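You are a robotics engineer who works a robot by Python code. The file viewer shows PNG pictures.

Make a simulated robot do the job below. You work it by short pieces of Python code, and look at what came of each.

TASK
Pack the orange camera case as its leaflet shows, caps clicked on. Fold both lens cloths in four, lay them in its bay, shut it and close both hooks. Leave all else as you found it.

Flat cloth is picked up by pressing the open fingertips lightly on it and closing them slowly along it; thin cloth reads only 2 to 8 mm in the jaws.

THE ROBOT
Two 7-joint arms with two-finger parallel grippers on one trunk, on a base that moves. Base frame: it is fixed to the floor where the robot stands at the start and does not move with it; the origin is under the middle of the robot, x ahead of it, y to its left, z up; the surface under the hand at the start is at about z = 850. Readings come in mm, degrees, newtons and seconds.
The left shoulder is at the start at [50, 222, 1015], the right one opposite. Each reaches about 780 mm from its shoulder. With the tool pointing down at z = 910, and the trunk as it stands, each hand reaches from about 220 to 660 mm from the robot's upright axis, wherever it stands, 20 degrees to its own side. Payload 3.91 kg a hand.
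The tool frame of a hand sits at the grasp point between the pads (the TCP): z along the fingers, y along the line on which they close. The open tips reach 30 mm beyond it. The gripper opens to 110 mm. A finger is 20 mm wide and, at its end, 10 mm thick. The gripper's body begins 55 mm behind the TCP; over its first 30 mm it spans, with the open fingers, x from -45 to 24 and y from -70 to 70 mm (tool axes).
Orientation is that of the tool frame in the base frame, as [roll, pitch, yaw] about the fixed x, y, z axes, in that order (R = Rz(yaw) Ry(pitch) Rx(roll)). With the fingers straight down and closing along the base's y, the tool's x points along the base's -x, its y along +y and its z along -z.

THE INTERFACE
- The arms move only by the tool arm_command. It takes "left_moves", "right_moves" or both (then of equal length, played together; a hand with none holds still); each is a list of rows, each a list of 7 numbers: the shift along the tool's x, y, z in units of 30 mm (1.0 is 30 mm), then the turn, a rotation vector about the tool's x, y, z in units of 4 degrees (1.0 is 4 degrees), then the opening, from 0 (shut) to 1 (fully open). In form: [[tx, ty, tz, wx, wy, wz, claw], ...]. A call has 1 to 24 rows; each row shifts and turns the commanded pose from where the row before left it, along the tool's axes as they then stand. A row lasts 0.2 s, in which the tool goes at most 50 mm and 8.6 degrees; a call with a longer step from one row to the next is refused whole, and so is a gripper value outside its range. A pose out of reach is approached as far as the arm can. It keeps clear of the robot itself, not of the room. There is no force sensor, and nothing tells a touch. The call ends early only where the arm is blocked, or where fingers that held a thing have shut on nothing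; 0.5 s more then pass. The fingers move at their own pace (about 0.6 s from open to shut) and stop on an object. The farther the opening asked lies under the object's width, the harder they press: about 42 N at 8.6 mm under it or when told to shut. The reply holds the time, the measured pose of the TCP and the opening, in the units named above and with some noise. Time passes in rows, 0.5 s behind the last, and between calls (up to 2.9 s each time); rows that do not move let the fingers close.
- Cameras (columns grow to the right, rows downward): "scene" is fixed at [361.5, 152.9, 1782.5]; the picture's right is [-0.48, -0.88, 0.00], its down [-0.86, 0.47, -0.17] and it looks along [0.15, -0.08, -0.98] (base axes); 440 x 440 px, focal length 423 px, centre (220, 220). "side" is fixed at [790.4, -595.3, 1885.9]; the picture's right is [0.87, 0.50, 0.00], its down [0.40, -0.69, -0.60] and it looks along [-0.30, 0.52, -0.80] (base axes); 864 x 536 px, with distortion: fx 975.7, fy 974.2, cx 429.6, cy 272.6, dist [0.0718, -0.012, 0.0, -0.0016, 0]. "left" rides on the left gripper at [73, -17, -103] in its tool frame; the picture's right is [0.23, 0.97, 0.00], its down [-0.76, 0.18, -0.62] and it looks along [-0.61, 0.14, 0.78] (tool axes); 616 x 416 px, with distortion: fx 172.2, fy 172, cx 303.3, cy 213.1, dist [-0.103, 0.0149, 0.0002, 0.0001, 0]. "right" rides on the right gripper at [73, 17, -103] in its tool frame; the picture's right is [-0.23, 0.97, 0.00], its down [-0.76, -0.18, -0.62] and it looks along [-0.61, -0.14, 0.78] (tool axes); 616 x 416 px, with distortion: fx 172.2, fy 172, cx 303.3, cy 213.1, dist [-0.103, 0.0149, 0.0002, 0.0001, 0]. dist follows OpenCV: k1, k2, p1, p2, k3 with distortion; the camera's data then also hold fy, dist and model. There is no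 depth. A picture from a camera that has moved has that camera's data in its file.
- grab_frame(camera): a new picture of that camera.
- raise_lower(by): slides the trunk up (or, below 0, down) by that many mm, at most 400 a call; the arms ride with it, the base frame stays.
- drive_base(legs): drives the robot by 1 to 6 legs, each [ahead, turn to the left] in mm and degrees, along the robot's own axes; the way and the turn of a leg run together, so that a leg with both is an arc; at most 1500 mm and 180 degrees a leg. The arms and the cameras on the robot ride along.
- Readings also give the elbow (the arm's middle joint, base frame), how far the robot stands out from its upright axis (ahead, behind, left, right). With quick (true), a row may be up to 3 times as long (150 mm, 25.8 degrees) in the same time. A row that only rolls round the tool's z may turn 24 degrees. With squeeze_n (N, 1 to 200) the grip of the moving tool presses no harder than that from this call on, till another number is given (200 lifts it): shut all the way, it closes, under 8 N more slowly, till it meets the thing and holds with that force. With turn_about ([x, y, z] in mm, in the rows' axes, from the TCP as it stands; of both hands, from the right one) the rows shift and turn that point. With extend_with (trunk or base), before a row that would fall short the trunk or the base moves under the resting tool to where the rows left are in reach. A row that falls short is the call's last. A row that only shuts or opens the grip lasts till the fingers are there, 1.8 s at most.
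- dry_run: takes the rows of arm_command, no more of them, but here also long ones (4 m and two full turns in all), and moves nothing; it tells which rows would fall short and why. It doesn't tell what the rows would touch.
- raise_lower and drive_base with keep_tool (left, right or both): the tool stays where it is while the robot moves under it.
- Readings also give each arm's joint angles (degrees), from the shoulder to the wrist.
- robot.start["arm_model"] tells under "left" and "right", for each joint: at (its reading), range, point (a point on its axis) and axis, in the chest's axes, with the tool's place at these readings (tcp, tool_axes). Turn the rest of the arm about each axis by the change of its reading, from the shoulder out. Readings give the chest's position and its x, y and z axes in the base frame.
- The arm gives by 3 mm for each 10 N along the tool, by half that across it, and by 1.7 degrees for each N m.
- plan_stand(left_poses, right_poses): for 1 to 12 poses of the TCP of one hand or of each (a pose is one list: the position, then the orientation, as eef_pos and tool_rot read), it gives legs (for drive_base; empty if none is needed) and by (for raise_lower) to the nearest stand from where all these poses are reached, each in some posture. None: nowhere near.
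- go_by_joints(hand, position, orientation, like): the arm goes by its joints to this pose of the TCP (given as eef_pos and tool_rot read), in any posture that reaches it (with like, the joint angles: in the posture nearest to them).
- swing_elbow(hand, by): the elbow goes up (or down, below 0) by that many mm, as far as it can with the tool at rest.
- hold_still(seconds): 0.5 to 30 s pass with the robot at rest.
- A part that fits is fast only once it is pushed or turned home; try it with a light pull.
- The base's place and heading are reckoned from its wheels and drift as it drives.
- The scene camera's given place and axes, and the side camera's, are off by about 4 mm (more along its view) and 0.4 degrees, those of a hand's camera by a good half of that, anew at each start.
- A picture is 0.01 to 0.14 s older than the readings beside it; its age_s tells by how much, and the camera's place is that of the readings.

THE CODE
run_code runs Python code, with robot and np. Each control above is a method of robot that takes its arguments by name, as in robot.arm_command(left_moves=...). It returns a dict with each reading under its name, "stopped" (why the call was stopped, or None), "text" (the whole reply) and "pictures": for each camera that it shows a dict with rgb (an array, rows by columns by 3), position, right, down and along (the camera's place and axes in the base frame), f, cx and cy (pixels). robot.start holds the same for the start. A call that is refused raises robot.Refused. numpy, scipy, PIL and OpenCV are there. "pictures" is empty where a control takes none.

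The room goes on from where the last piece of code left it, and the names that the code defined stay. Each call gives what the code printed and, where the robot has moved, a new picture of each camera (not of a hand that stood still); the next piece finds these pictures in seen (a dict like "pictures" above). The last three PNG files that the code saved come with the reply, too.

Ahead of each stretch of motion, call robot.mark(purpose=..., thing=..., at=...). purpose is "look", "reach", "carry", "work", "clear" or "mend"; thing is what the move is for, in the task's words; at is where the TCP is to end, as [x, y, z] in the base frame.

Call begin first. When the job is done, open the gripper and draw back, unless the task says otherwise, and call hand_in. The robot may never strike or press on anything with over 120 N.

Request:
begin()

```text
The code runs in /workdir/runs/start0.
time: 0.0
left_eef_pos: [304.0, 155.2, 1103.0]
left_tool_rot: [-180.0, 0.0, 179.9]
left_finger_gap: 109.9
left_joint angles: [154.0, 39.7, -110.6, 106.5, 141.5, -99.8, 62.2]
left_elbow: [162.0, 398.0, 1228.0]
right_eef_pos: [337.3, -53.4, 1046.6]
right_tool_rot: [179.9, 0.0, 179.9]
right_finger_gap: 109.9
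right_joint angles: [127.7, 25.0, -90.0, 101.9, -53.0, 97.9, -100.3]
right_elbow: [270.0, -330.0, 1185.0]
trunk travel left (down, up): [-257.0, 225.0]
robot x, y, heading: [-0.8, -3.0, -0.1]
stands out: [380.0, 290.0, 470.0, 380.0]
chest position: [-0.0, -0.0, 1015.0]
chest axes: [[1.0, 0.0, 0.0], [0.0, 1.0, 0.0], [0.0, 0.0, 1.0]]
at 0 s; pictures: scene, right, left, side
```

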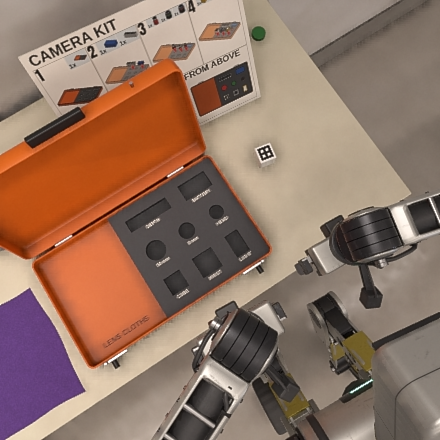

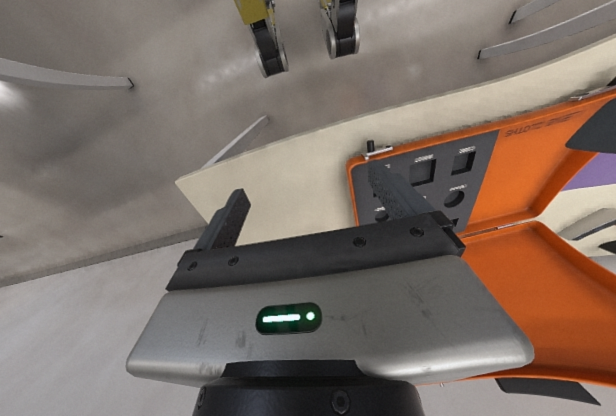

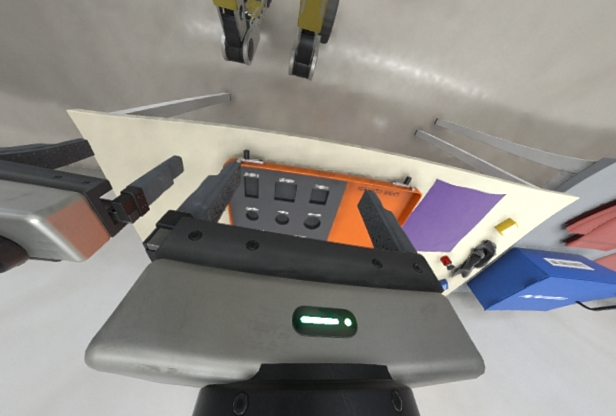

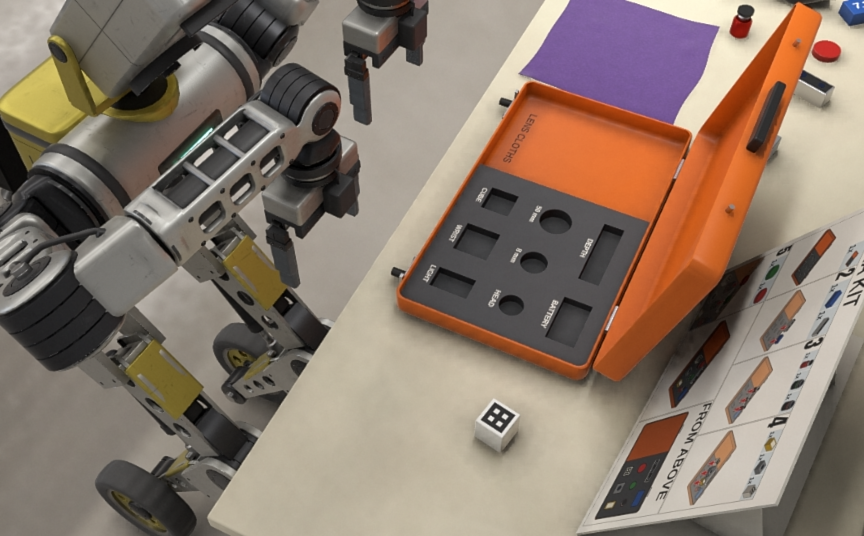

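```python
import cv2, os
from PIL import Image
print(os.getcwd())
S=robot.start
print(S.keys())
print(S['arm_model'])
P0=S['pictures']
for k,v in P0.items():
    print(k,{a:b for a,b in v.items() if a!='rgb'}, v['rgb'].shape)
    Image.fromarray(v['rgb']).save(f'start_{k}.png')
def crop(img,box,s,name):
    x0,y0,x1,y1=box
    im=Image.fromarray(img).crop(box).resize((int((x1-x0)*s),int((y1-y0)*s)),Image.BICUBIC)
    im.save(name); return im
crop(P0['scene']['rgb'],(0,0,280,160),5,'a.png')
im=crop(P0['side']['rgb'],(560,200,864,536),4,'b.png')
im.rotate(110,expand=True).save('b.png')
crop(P0['left']['rgb'],(380,150,616,340),5,'c.png')
```

```text
/workdir/runs/start0
dict_keys(['stopped', 'text', 'time', 'left_eef_pos', 'left_tool_rot', 'left_finger_gap', 'left_joint angles', 'left_elbow', 'right_eef_pos', 'right_tool_rot', 'right_finger_gap', 'right_joint angles', 'right_elbow', 'trunk travel left (down, up)', 'robot x, y, heading', 'stands out', 'chest position', 'chest axes', 'pictures', 'arm_model'])
{'left': {'at': [153.97, 39.75, -110.6, 106.52, 141.54, -99.83, 62.18], 'range': [[-66.0, 170.0], [-23.0, 147.0], [-147.0, 147.0], [2.0, 144.0], [-164.0, 164.0], [-115.0, 115.0], [-172.0, 172.0]], 'point': [[50.0, 157.8, 0.0], [50.0, 222.2, 0.0], [80.1, 279.3, 61.7], [162.0, 398.1, 213.3], [214.0, 326.0, 244.5], [303.9, 155.2, 278.0], [303.9, 155.2, 223.0]], 'axis': [[0.0, -1.0, 0.0], [-0.8986, 0.0, 0.4388], [-0.3374, -0.6394, -0.6909], [0.7424, 0.2705, -0.6129], [-0.459, 0.8718, -0.1712], [-0.8849, -0.4658, 0.0001], [-0.0001, 0.0004, 1.0]], 'slides': [False, False, False, False, False, False, False], 'tcp': [303.9, 155.2, 88.0], 'tool_axes': [[-1.0, 0.001, -0.0001], [0.001, 1.0, -0.0004], [0.0001, -0.0004, -1.0]]}, 'right': {'at': [127.66, 24.95, -90.02, 101.88, -53.04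, 97.86, -100.34], 'range': [[-66.0, 170.0], [-23.0, 147.0], [-147.0, 147.0], [2.0, 144.0], [-164.0, 164.0], [-115.0, 115.0], [-172.0, 172.0]], 'point': [[50.0, -157.8, 0.0], [50.0, -222.2, 0.0], [114.1, -259.9, 49.5], [270.3, -329.7, 170.0], [302.2, -244.4, 194.6], [337.4, -53.7, 221.6], [337.3, -53.6, 166.6]], 'axis': [[0.0, -1.0, 0.0], [0.611, 0.0, -0.7917], [0.7177, -0.4219, 0.5539], [-0.6108, 0.0004, 0.7918], [0.1793, 0.9741, 0.1379], [-0.9835, 0.181, 0.0005], [-0.0003, 0.0012, -1.0]], 'slides': [False, False, False, False, False, False, False], 'tcp': [337.3, -53.4, 31.6], 'tool_axes': [[-1.0, 0.0015, 0.0003], [0.0015, 1.0, 0.0012], [-0.0003, 0.0012, -1.0]]}}
scene {'position': array([ 361.5,  152.9, 1782.5]), 'right': array([-0.4815, -0.8765,  0.    ]), 'down': array([-0.8632,  0.4742, -0.1731]), 'along': array([ 0.1517, -0.0833, -0.9849]), 'f': 422.9, 'cx': 220.0, 'cy': 220.0, 'age_s': 0.095} (440, 440, 3)
right {'position': array([ 264.6,  -36.3, 1149.4]), 'right': array([2.282e-01, 9.736e-01, 7.000e-04]), 'down': array([ 0.7626, -0.1792,  0.6215]), 'along': array([ 0.6052, -0.1413, -0.7833]), 'f': 172.2, 'cx': 303.3, 'cy': 213.1, 'fy': 172.0, 'dist': array([-1.03e-01,  1.49e-02,  2.00e-04,  1.00e-04,  0.00e+00]), 'model': 'radial', 'age_s': 0.024} (416, 616, 3)
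left {'position': array([ 230.6,  138.4, 1205.4]), 'right': array([-0.2268,  0.974 ,  0.    ]), 'down': array([0.7628, 0.1777, 0.6218]), 'along': array([ 0.6056,  0.1411, -0.7832]), 'f': 172.2, 'cx': 303.3, 'cy': 213.1, 'fy': 172.0, 'dist': array([-1.03e-01,  1.49e-02,  2.00e-04,  1.00e-04,  0.00e+00]), 'model': 'radial', 'age_s': 0.045} (416, 616, 3)
side {'position': array([ 790.4, -595.3, 1885.9]), 'right': array([0.867 , 0.4983, 0.    ]), 'down': array([ 0.3972, -0.6911, -0.6038]), 'along': array([-0.3009,  0.5235, -0.7971]), 'f': 975.7, 'cx': 429.6, 'cy': 272.6, 'fy': 974.2, 'dist': array([ 0.0718, -0.012 ,  0.    , -0.0016,  0.    ]), 'model': 'radial', 'age_s': 0.064} (536, 864, 3)
at 0 s; pictures: a.png, b.png, c.png
```

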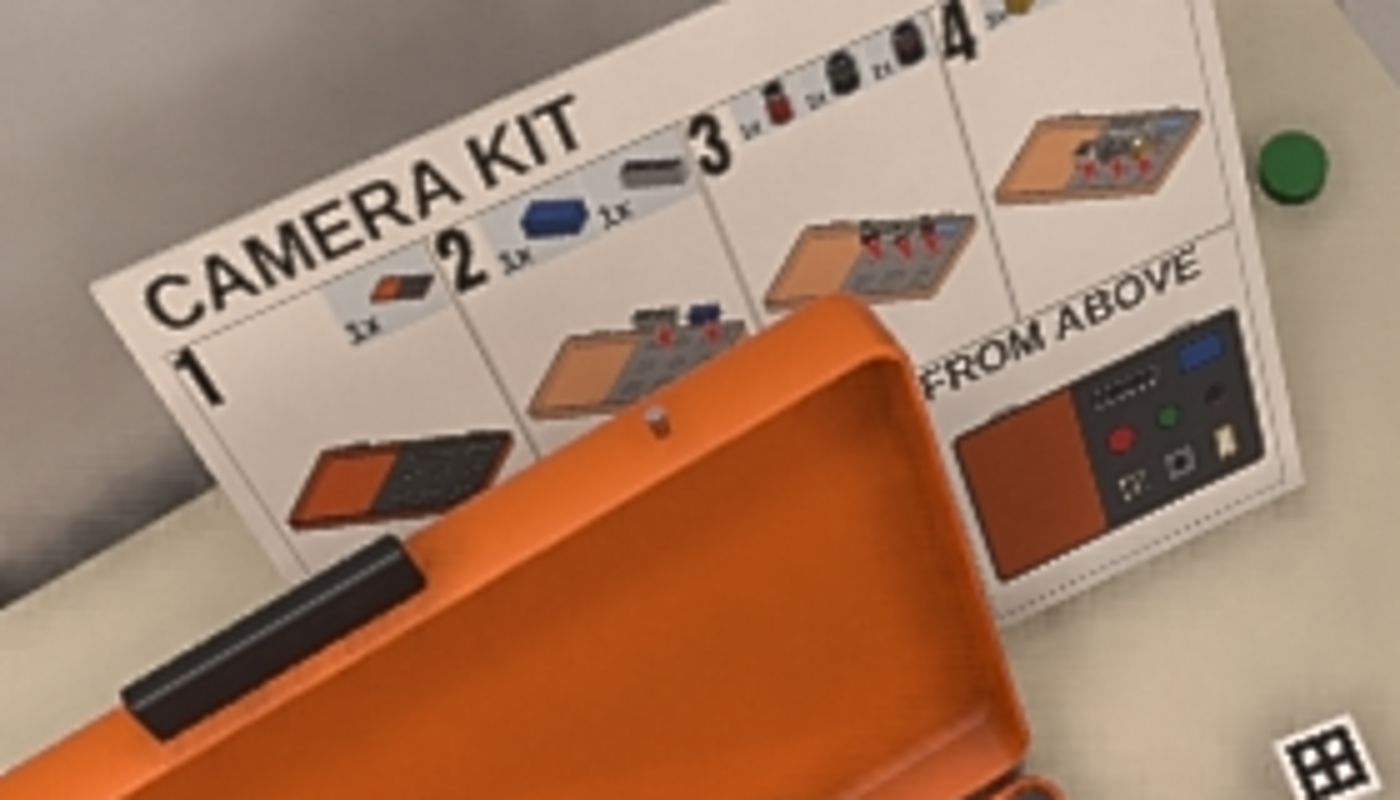

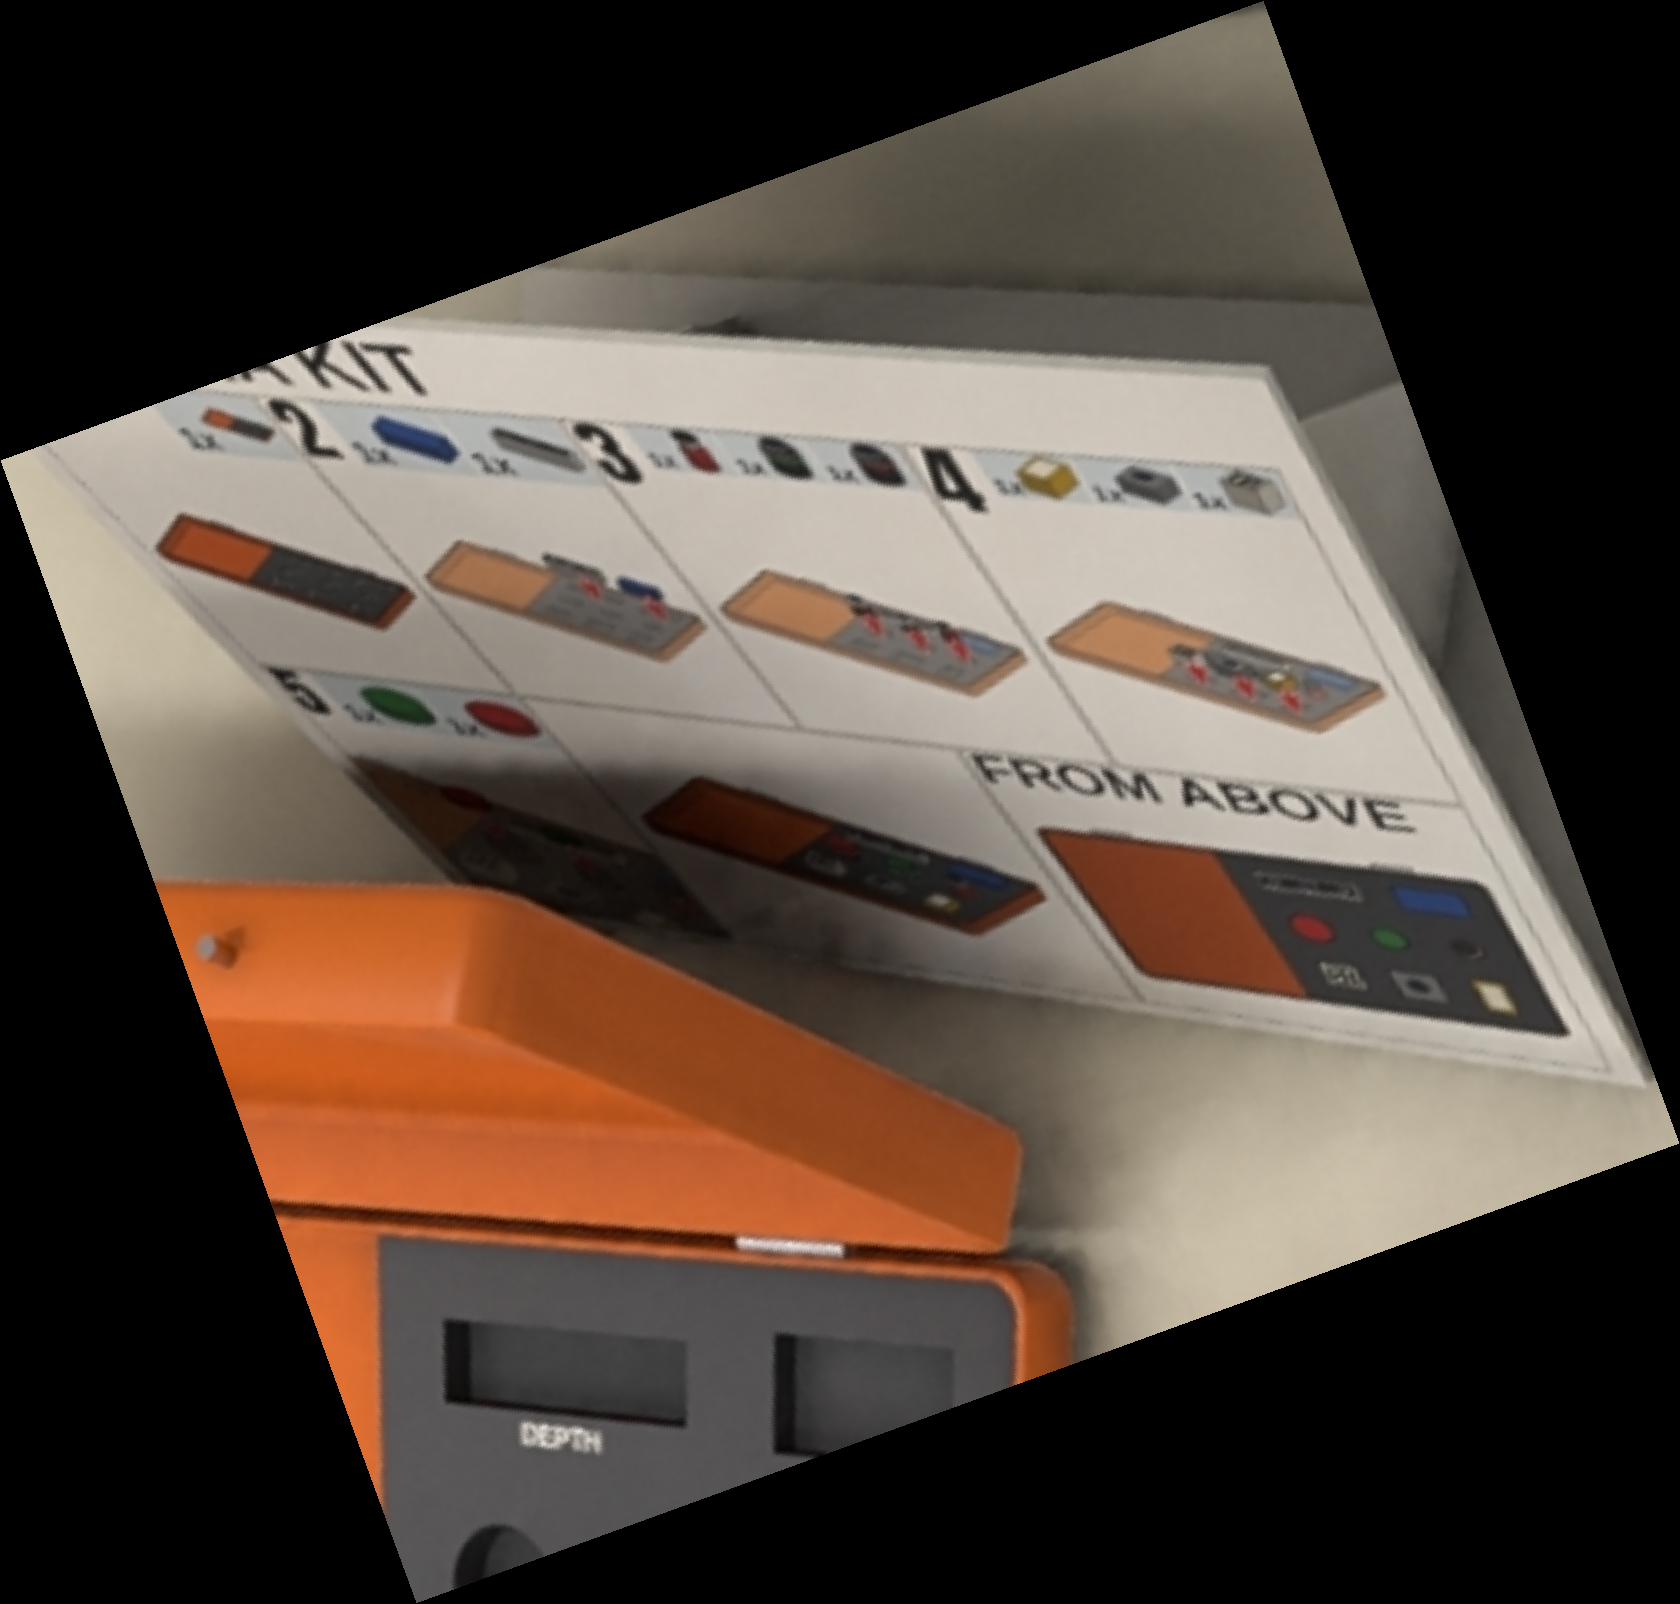

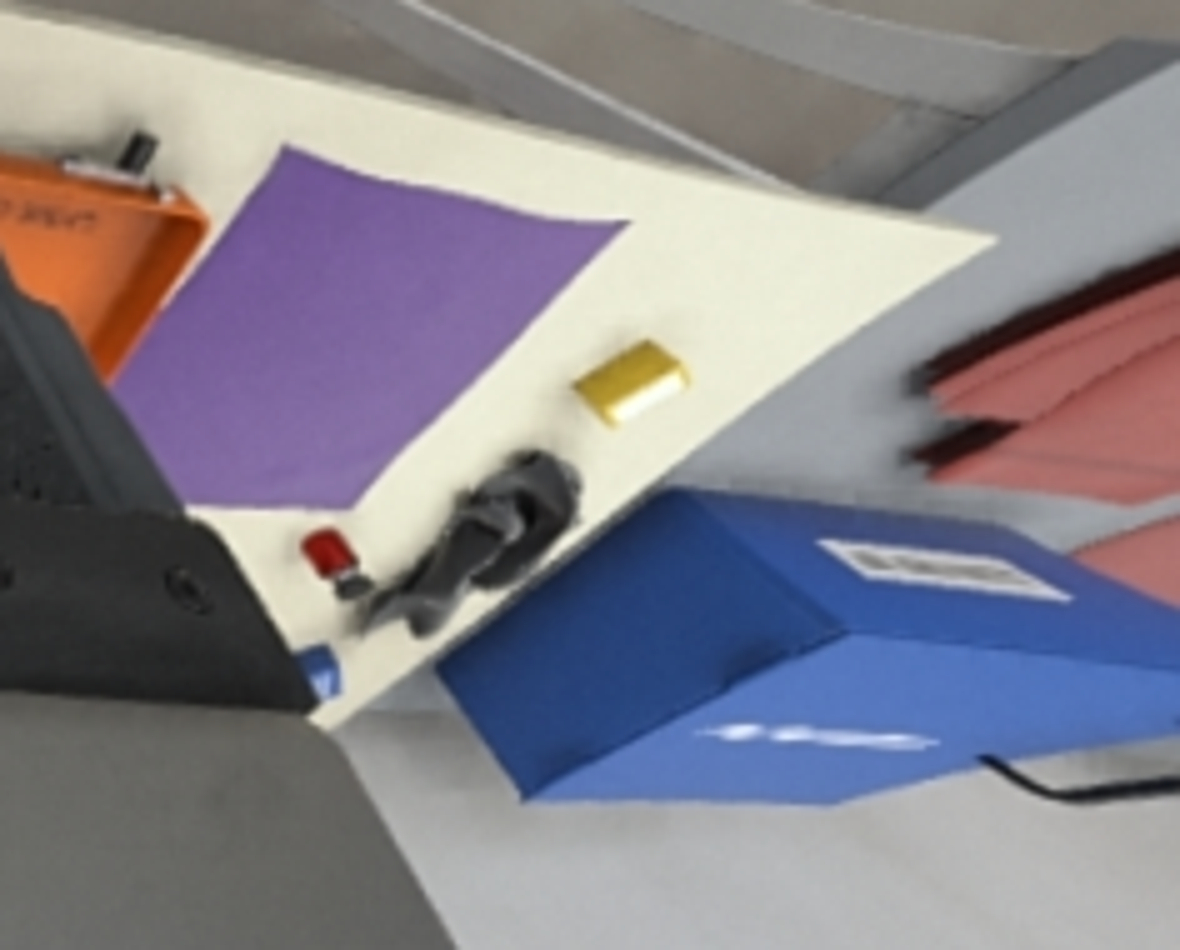

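```python
lib = r'''
import numpy as np, cv2
from PIL import Image, ImageDraw
from scipy.spatial.transform import Rotation as Rot
def camK(c):
    K=np.array([[c['f'],0,c['cx']],[0,c.get('fy',c['f']),c['cy']],[0,0,1.]])
    d=np.array(c.get('dist',np.zeros(5)),float)
    R=np.array([c['right'],c['down'],c['along']],float)
    U,_,Vt=np.linalg.svd(R); R=U@Vt
    return K,d,R,np.array(c['position'],float)
def proj(c,P):
    K,d,R,t=camK(c)
    P=np.asarray(P,float); sh=P.shape[:-1]
    X=(P.reshape(-1,3)-t)@R.T
    z=X[:,2].copy(); bad=z<1e-6; z[bad]=1e-6
    x=X[:,0]/z;y=X[:,1]/z
    r2=x*x+y*y
    k=1+d[0]*r2+d[1]*r2*r2+d[4]*r2**3
    xd=x*k+2*d[2]*x*y+d[3]*(r2+2*x*x); yd=y*k+d[2]*(r2+2*y*y)+2*d[3]*x*y
    uv=np.stack([K[0,0]*xd+K[0,2],K[1,1]*yd+K[1,2]],-1)
    uv[bad|(r2>(9 if c['f']<300 else 1.5))]=-1e4
    return uv.reshape(sh+(2,))
def ray(c,uv):
    K,d,R,t=camK(c)
    uv=np.asarray(uv,float)
    xd=(uv[0]-K[0,2])/K[0,0]; yd=(uv[1]-K[1,2])/K[1,1]
    x,y=xd,yd
    for i in range(200):
        r2=x*x+y*y
        k=1+d[0]*r2+d[1]*r2*r2+d[4]*r2**3
        xn=(xd-(2*d[2]*x*y+d[3]*(r2+2*x*x)))/k; yn=(yd-(d[2]*(r2+2*y*y)+2*d[3]*x*y))/k
        x=0.5*x+0.5*xn;y=0.5*y+0.5*yn
    v=R.T@np.array([x,y,1.]); return t,v/np.linalg.norm(v)
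def onz(c,uv,z):
    t,v=ray(c,uv); return t+v*(z-t[2])/v[2]
def onplane(c,uv,p0,n):
    t,v=ray(c,uv); n=np.asarray(n,float); return t+v*((np.asarray(p0)-t)@n)/(v@n)
def tri(obs):
    A=np.zeros((3,3));b=np.zeros(3);rs=[]
    for c,uv in obs:
        t,v=ray(c,uv);M=np.eye(3)-np.outer(v,v);A+=M;b+=M@t;rs.append((t,v))
    p=np.linalg.solve(A,b)
    return p,[float(np.linalg.norm(np.cross(p-t,v))) for t,v in rs]
def ortho(c,xr,yr,z,s=1.0,name=None,grid=50,img=None):
    # picture: up = +x, left = +y
    W=int((yr[1]-yr[0])*s);H=int((xr[1]-xr[0])*s)
    jj,ii=np.meshgrid(np.arange(W),np.arange(H))
    P=np.stack([xr[1]-ii/s,yr[1]-jj/s,np.full(ii.shape,float(z))],-1)
    uv=proj(c,P).astype(np.float32)
    o=cv2.remap(c['rgb'] if img is None else img,uv[...,0],uv[...,1],cv2.INTER_CUBIC)
    if grid:
        o=o.copy()
        ov=o.copy()
        for x in np.arange(np.ceil(xr[0]/grid)*grid,xr[1]+1e-6,grid):
            i=int(round((xr[1]-x)*s));cv2.line(ov,(0,i),(W,i),(0,255,255),1)
        for y in np.arange(np.ceil(yr[0]/grid)*grid,yr[1]+1e-6,grid):
            j=int(round((yr[1]-y)*s));cv2.line(ov,(j,0),(j,H),(0,255,255),1)
        o=cv2.addWeighted(o,0.72,ov,0.28,0)
        for x in np.arange(np.ceil(xr[0]/grid)*grid,xr[1]+1e-6,grid):
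            i=int(round((xr[1]-x)*s));cv2.putText(o,'%d'%x,(2,i-2),0,0.4,(255,0,255),1)
        for y in np.arange(np.ceil(yr[0]/grid)*grid,yr[1]+1e-6,grid):
            j=int(round((yr[1]-y)*s));cv2.putText(o,'%d'%y,(j+2,12),0,0.4,(255,0,255),1)
    if name: Image.fromarray(o).save(name)
    return o
def zoom(c,box,s,name=None,pts=None,lines=None,gamma=1.0,tick=None):
    img=c['rgb'] if isinstance(c,dict) else c
    x0,y0,x1,y1=box
    W=int((x1-x0)*s);H=int((y1-y0)*s)
    jj,ii=np.meshgrid(np.arange(W),np.arange(H))
    o=cv2.remap(img,(x0+jj/s).astype(np.float32),(y0+ii/s).astype(np.float32),cv2.INTER_CUBIC)
    if gamma!=1.0: o=(255*(o/255.)**gamma).astype(np.uint8)
    o=np.ascontiguousarray(o)
    if tick is None: tick=10 if (x1-x0)<=160 else (20 if (x1-x0)<=330 else 50)
    if tick:
        for x in range(int(np.ceil(x0/tick)*tick),int(x1),tick):
            j=int(round((x-x0)*s));cv2.line(o,(j,0),(j,6),(0,255,255),1);cv2.putText(o,str(x),(j-10,17),0,0.35,(0,255,255),1)
        for y in range(int(np.ceil(y0/tick)*tick),int(y1),tick):
            i=int(round((y-y0)*s));cv2.line(o,(0,i),(6,i),(0,255,255),1);cv2.putText(o,str(y),(8,i+4),0,0.35,(0,255,255),1)
    if pts is not None:
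        for p in pts:
            uv=proj(c,p) if len(p)==3 else np.array(p,float)
            q=((uv-[x0,y0])*s)
            if np.abs(q).max()<1e4: cv2.drawMarker(o,(int(round(q[0])),int(round(q[1]))),(0,255,0),cv2.MARKER_CROSS,9,1)
    if lines is not None:
        for L in lines:
            L=np.asarray(L,float)
            D=np.concatenate([np.linspace(L[i],L[i+1],12) for i in range(len(L)-1)])
            uv=proj(c,D); q=((uv-[x0,y0])*s)
            if np.abs(q).max()<2e4: cv2.polylines(o,[np.round(q*16).astype(np.int32)],False,(0,255,0),1,cv2.LINE_AA,4)
    if name: Image.fromarray(o).save(name)
    return o
def avg(robot,cam,n=6):
    fr=[robot.grab_frame(camera=cam)['pictures'][cam] for i in range(n)]
    c=dict(fr[-1]); c['rgb']=np.clip(np.mean([f['rgb'].astype(float) for f in fr],0)+0.5,0,255).astype(np.uint8)
    for k in ('position','right','down','along'):
        c[k]=np.mean([np.array(f[k],float) for f in fr],0)
    return c
'''
open('lib.py','w').write(lib); exec(lib)
ortho(P0['side'],(250,1200),(-400,1000),850,1.0,'a.png')
ortho(P0['scene'],(250,1200),(-400,1000),850,1.0,'b.png')
ortho(P0['left'],(100,1200),(-400,1400),850,0.9,'c.png')
```

```text
at 0 s; pictures: a.png, b.png, c.png
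```

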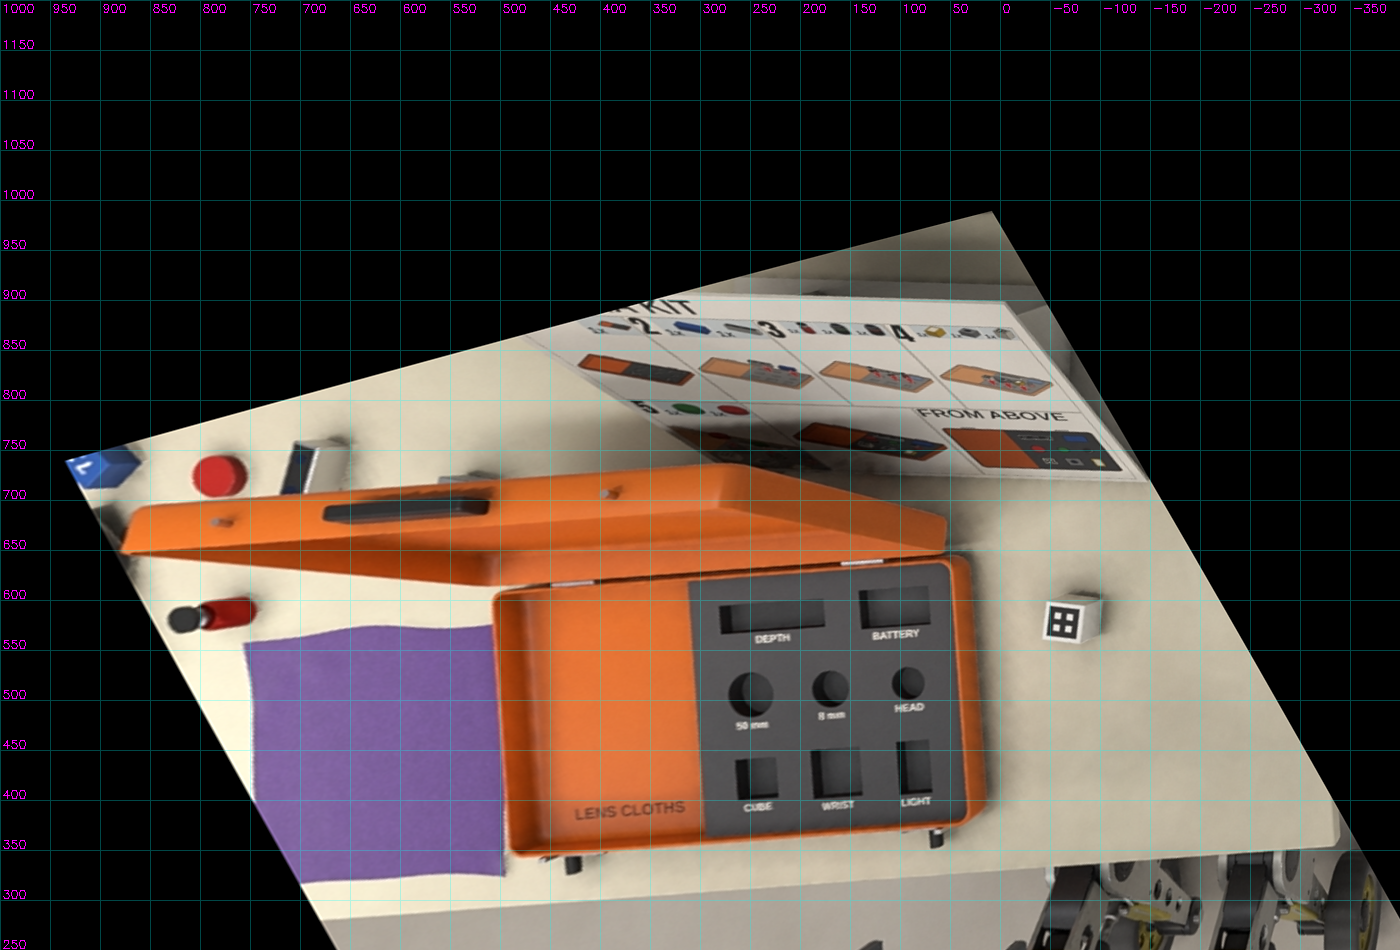

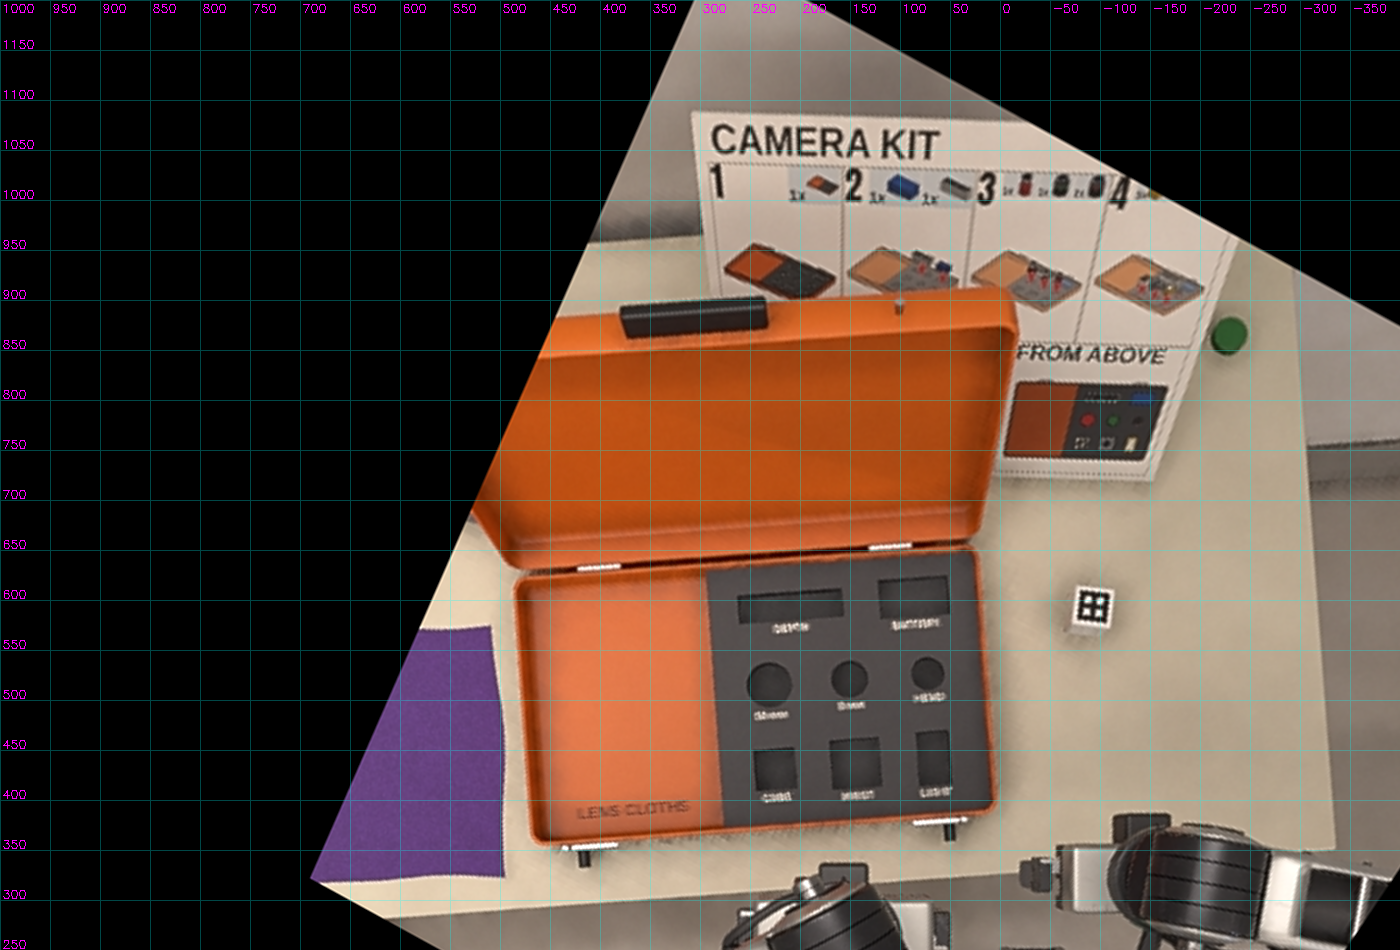

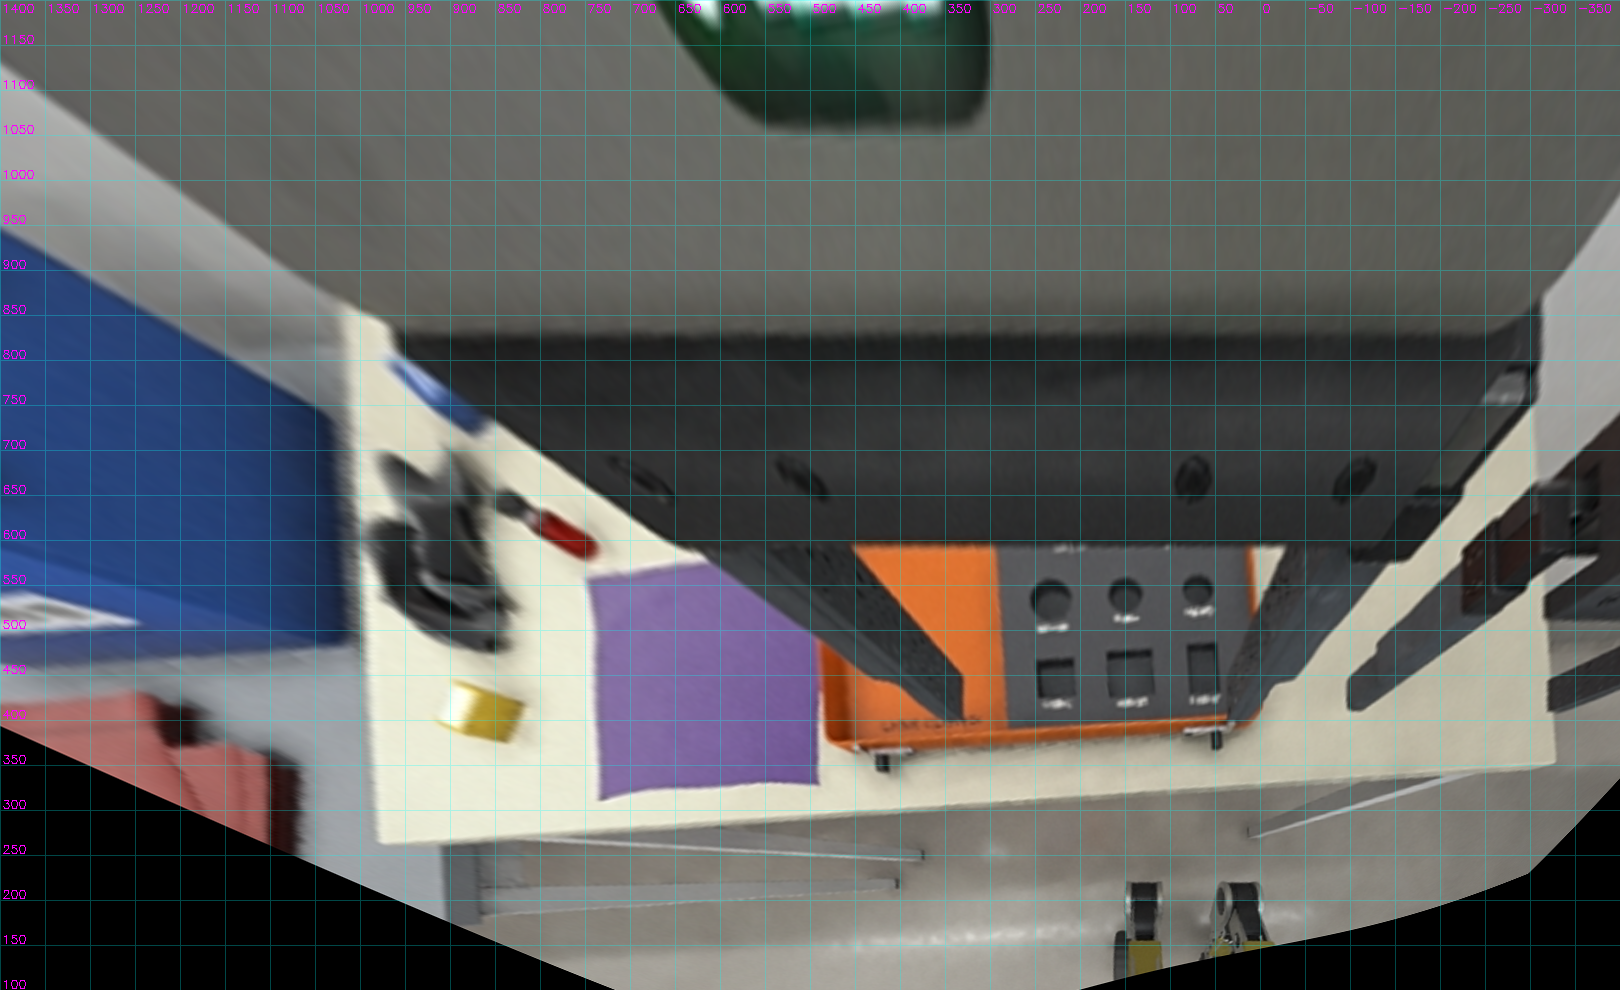

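```python
A0={k:avg(robot,k,8) for k in ('scene','side','left','right')}
zoom(A0['side'],(640,0,864,200),6,'a.png',gamma=0.8)
zoom(A0['right'],(440,60,616,330),5,'b.png',gamma=0.8)
zoom(A0['side'],(690,330,864,536),6,'c.png',gamma=0.7)
r=robot.grab_frame(camera='side'); print(r['text'])
```

```text
taken
at 0 s; pictures: a.png, b.png, c.png
```

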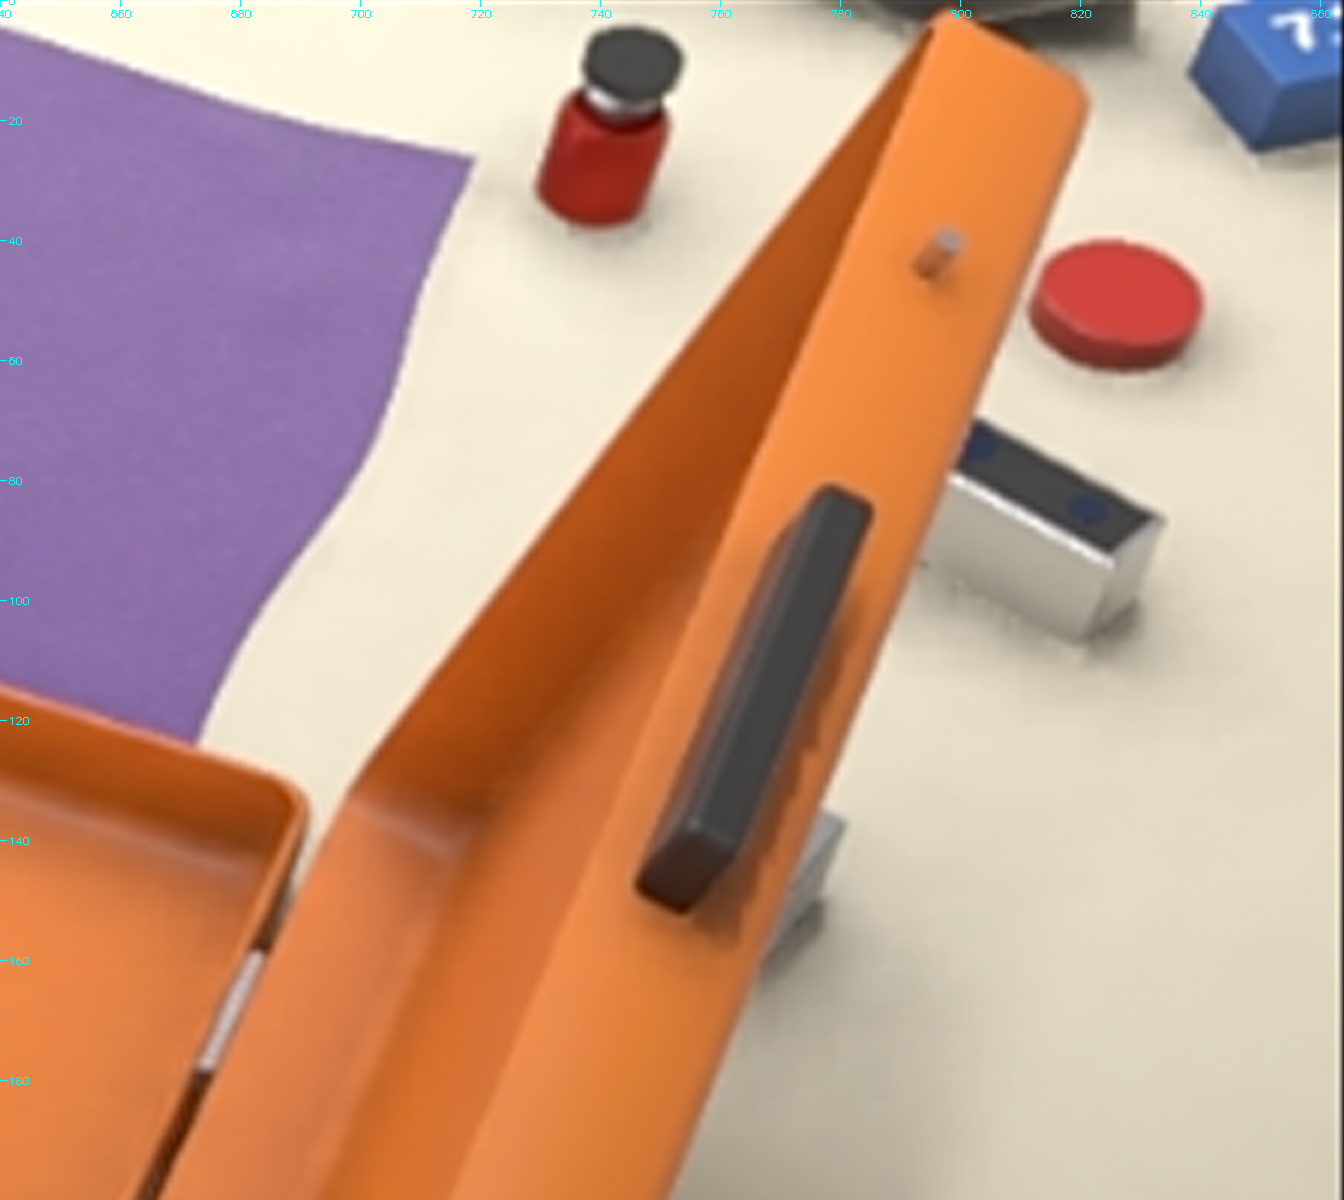

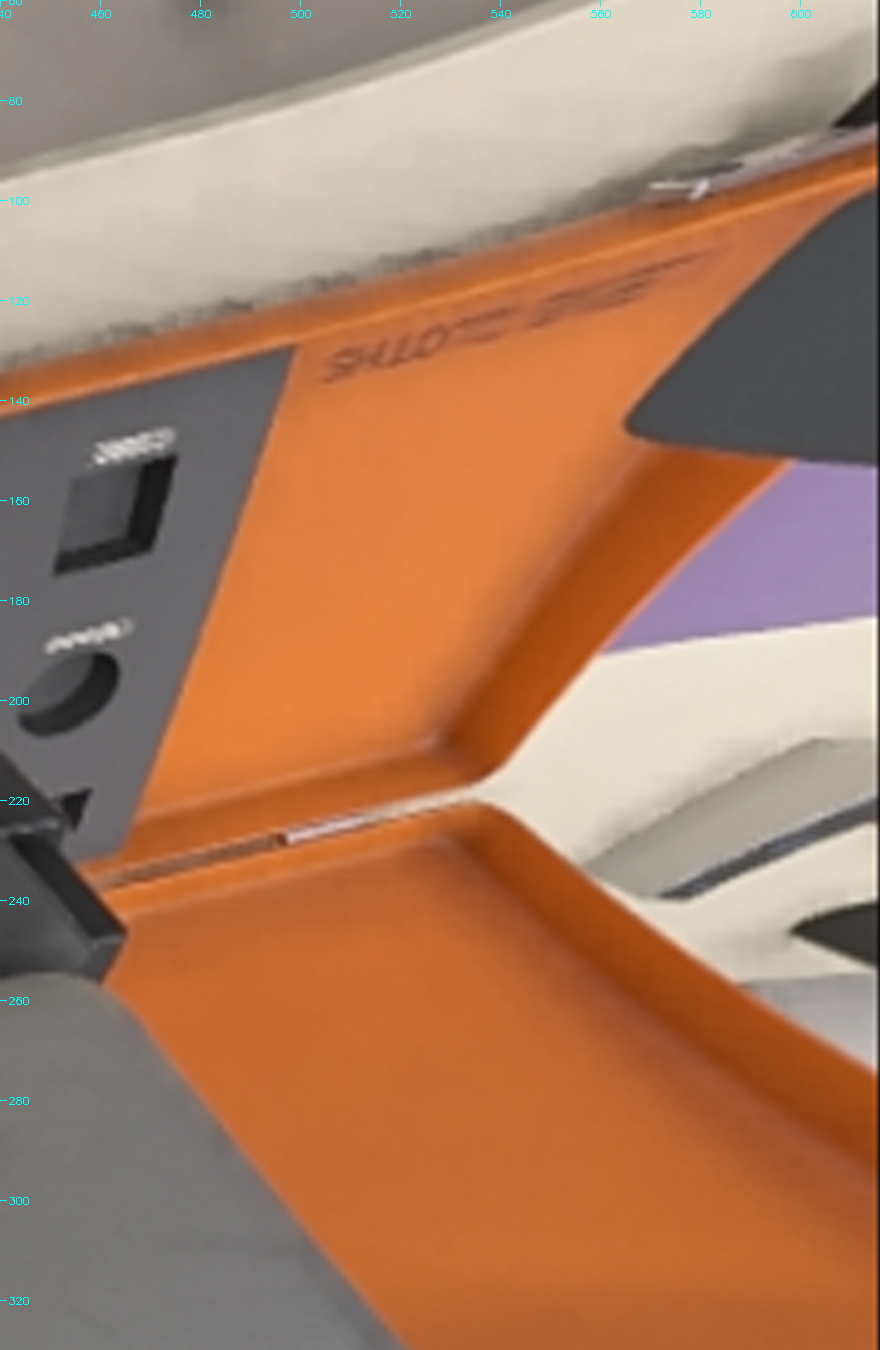

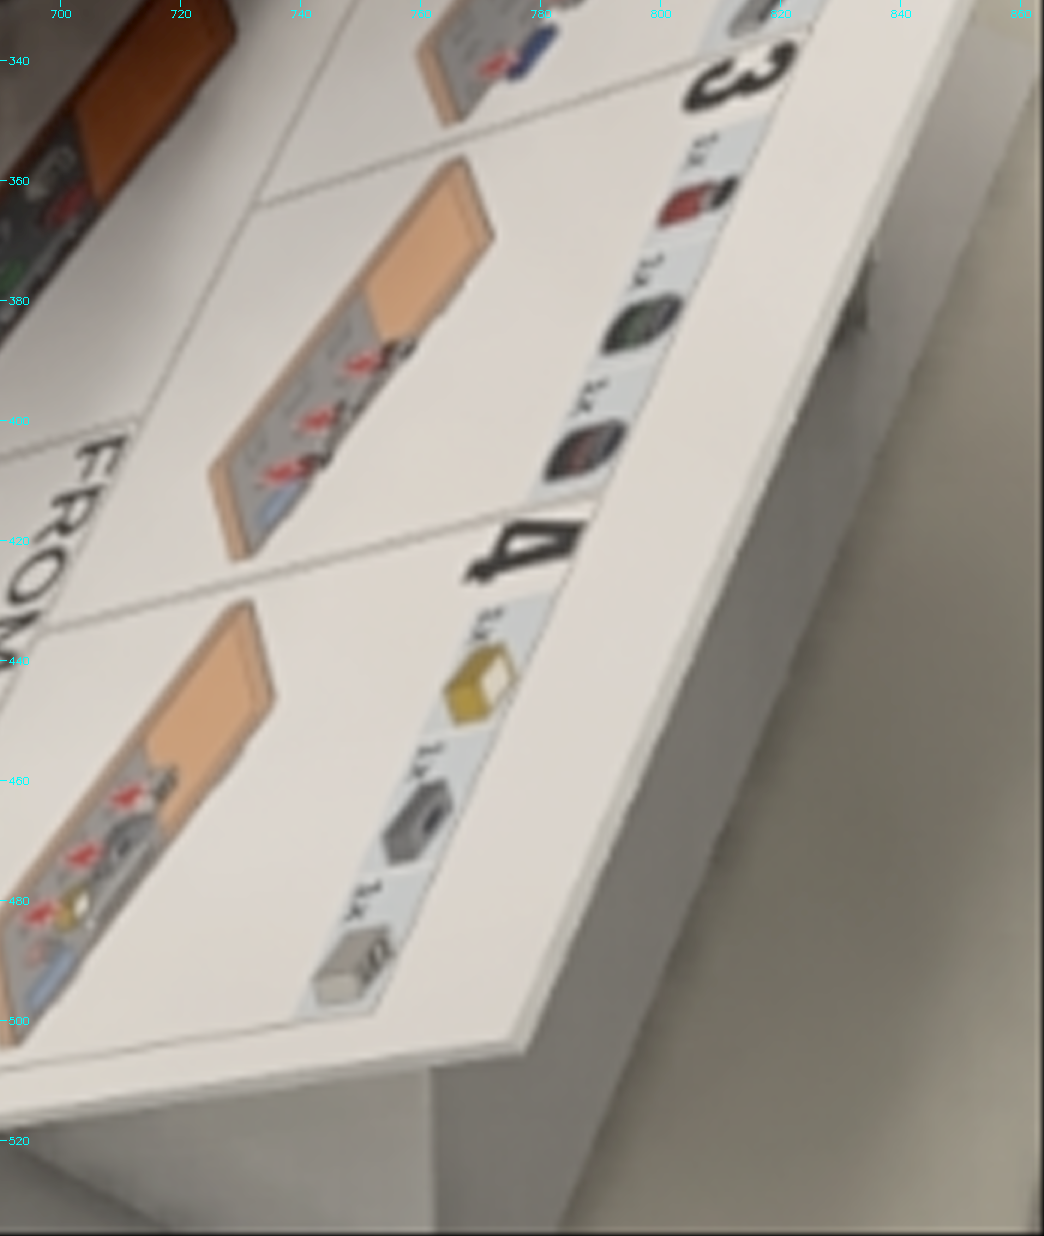

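```python
zoom(A0['side'],(380,150,680,400),5,'a.png',gamma=0.75)
zoom(A0['scene'],(100,140,290,320),7,'b.png',gamma=0.75)
zoom(A0['side'],(0,0,440,536),2.5,'c.png',gamma=0.8)
print(onz(A0['right'],(600,246),850),onz(A0['right'],(600,246),900), onz(A0['right'],(557,234),850),onz(A0['right'],(603,208),850))
```

```text
[849.84273262 819.59013986 850.        ] [752.10680533 676.65591476 900.        ] [752.3647069  645.98912243 850.        ] [656.50661639 669.06034946 850.        ]
at 0 s; pictures: a.png, b.png, c.png
```

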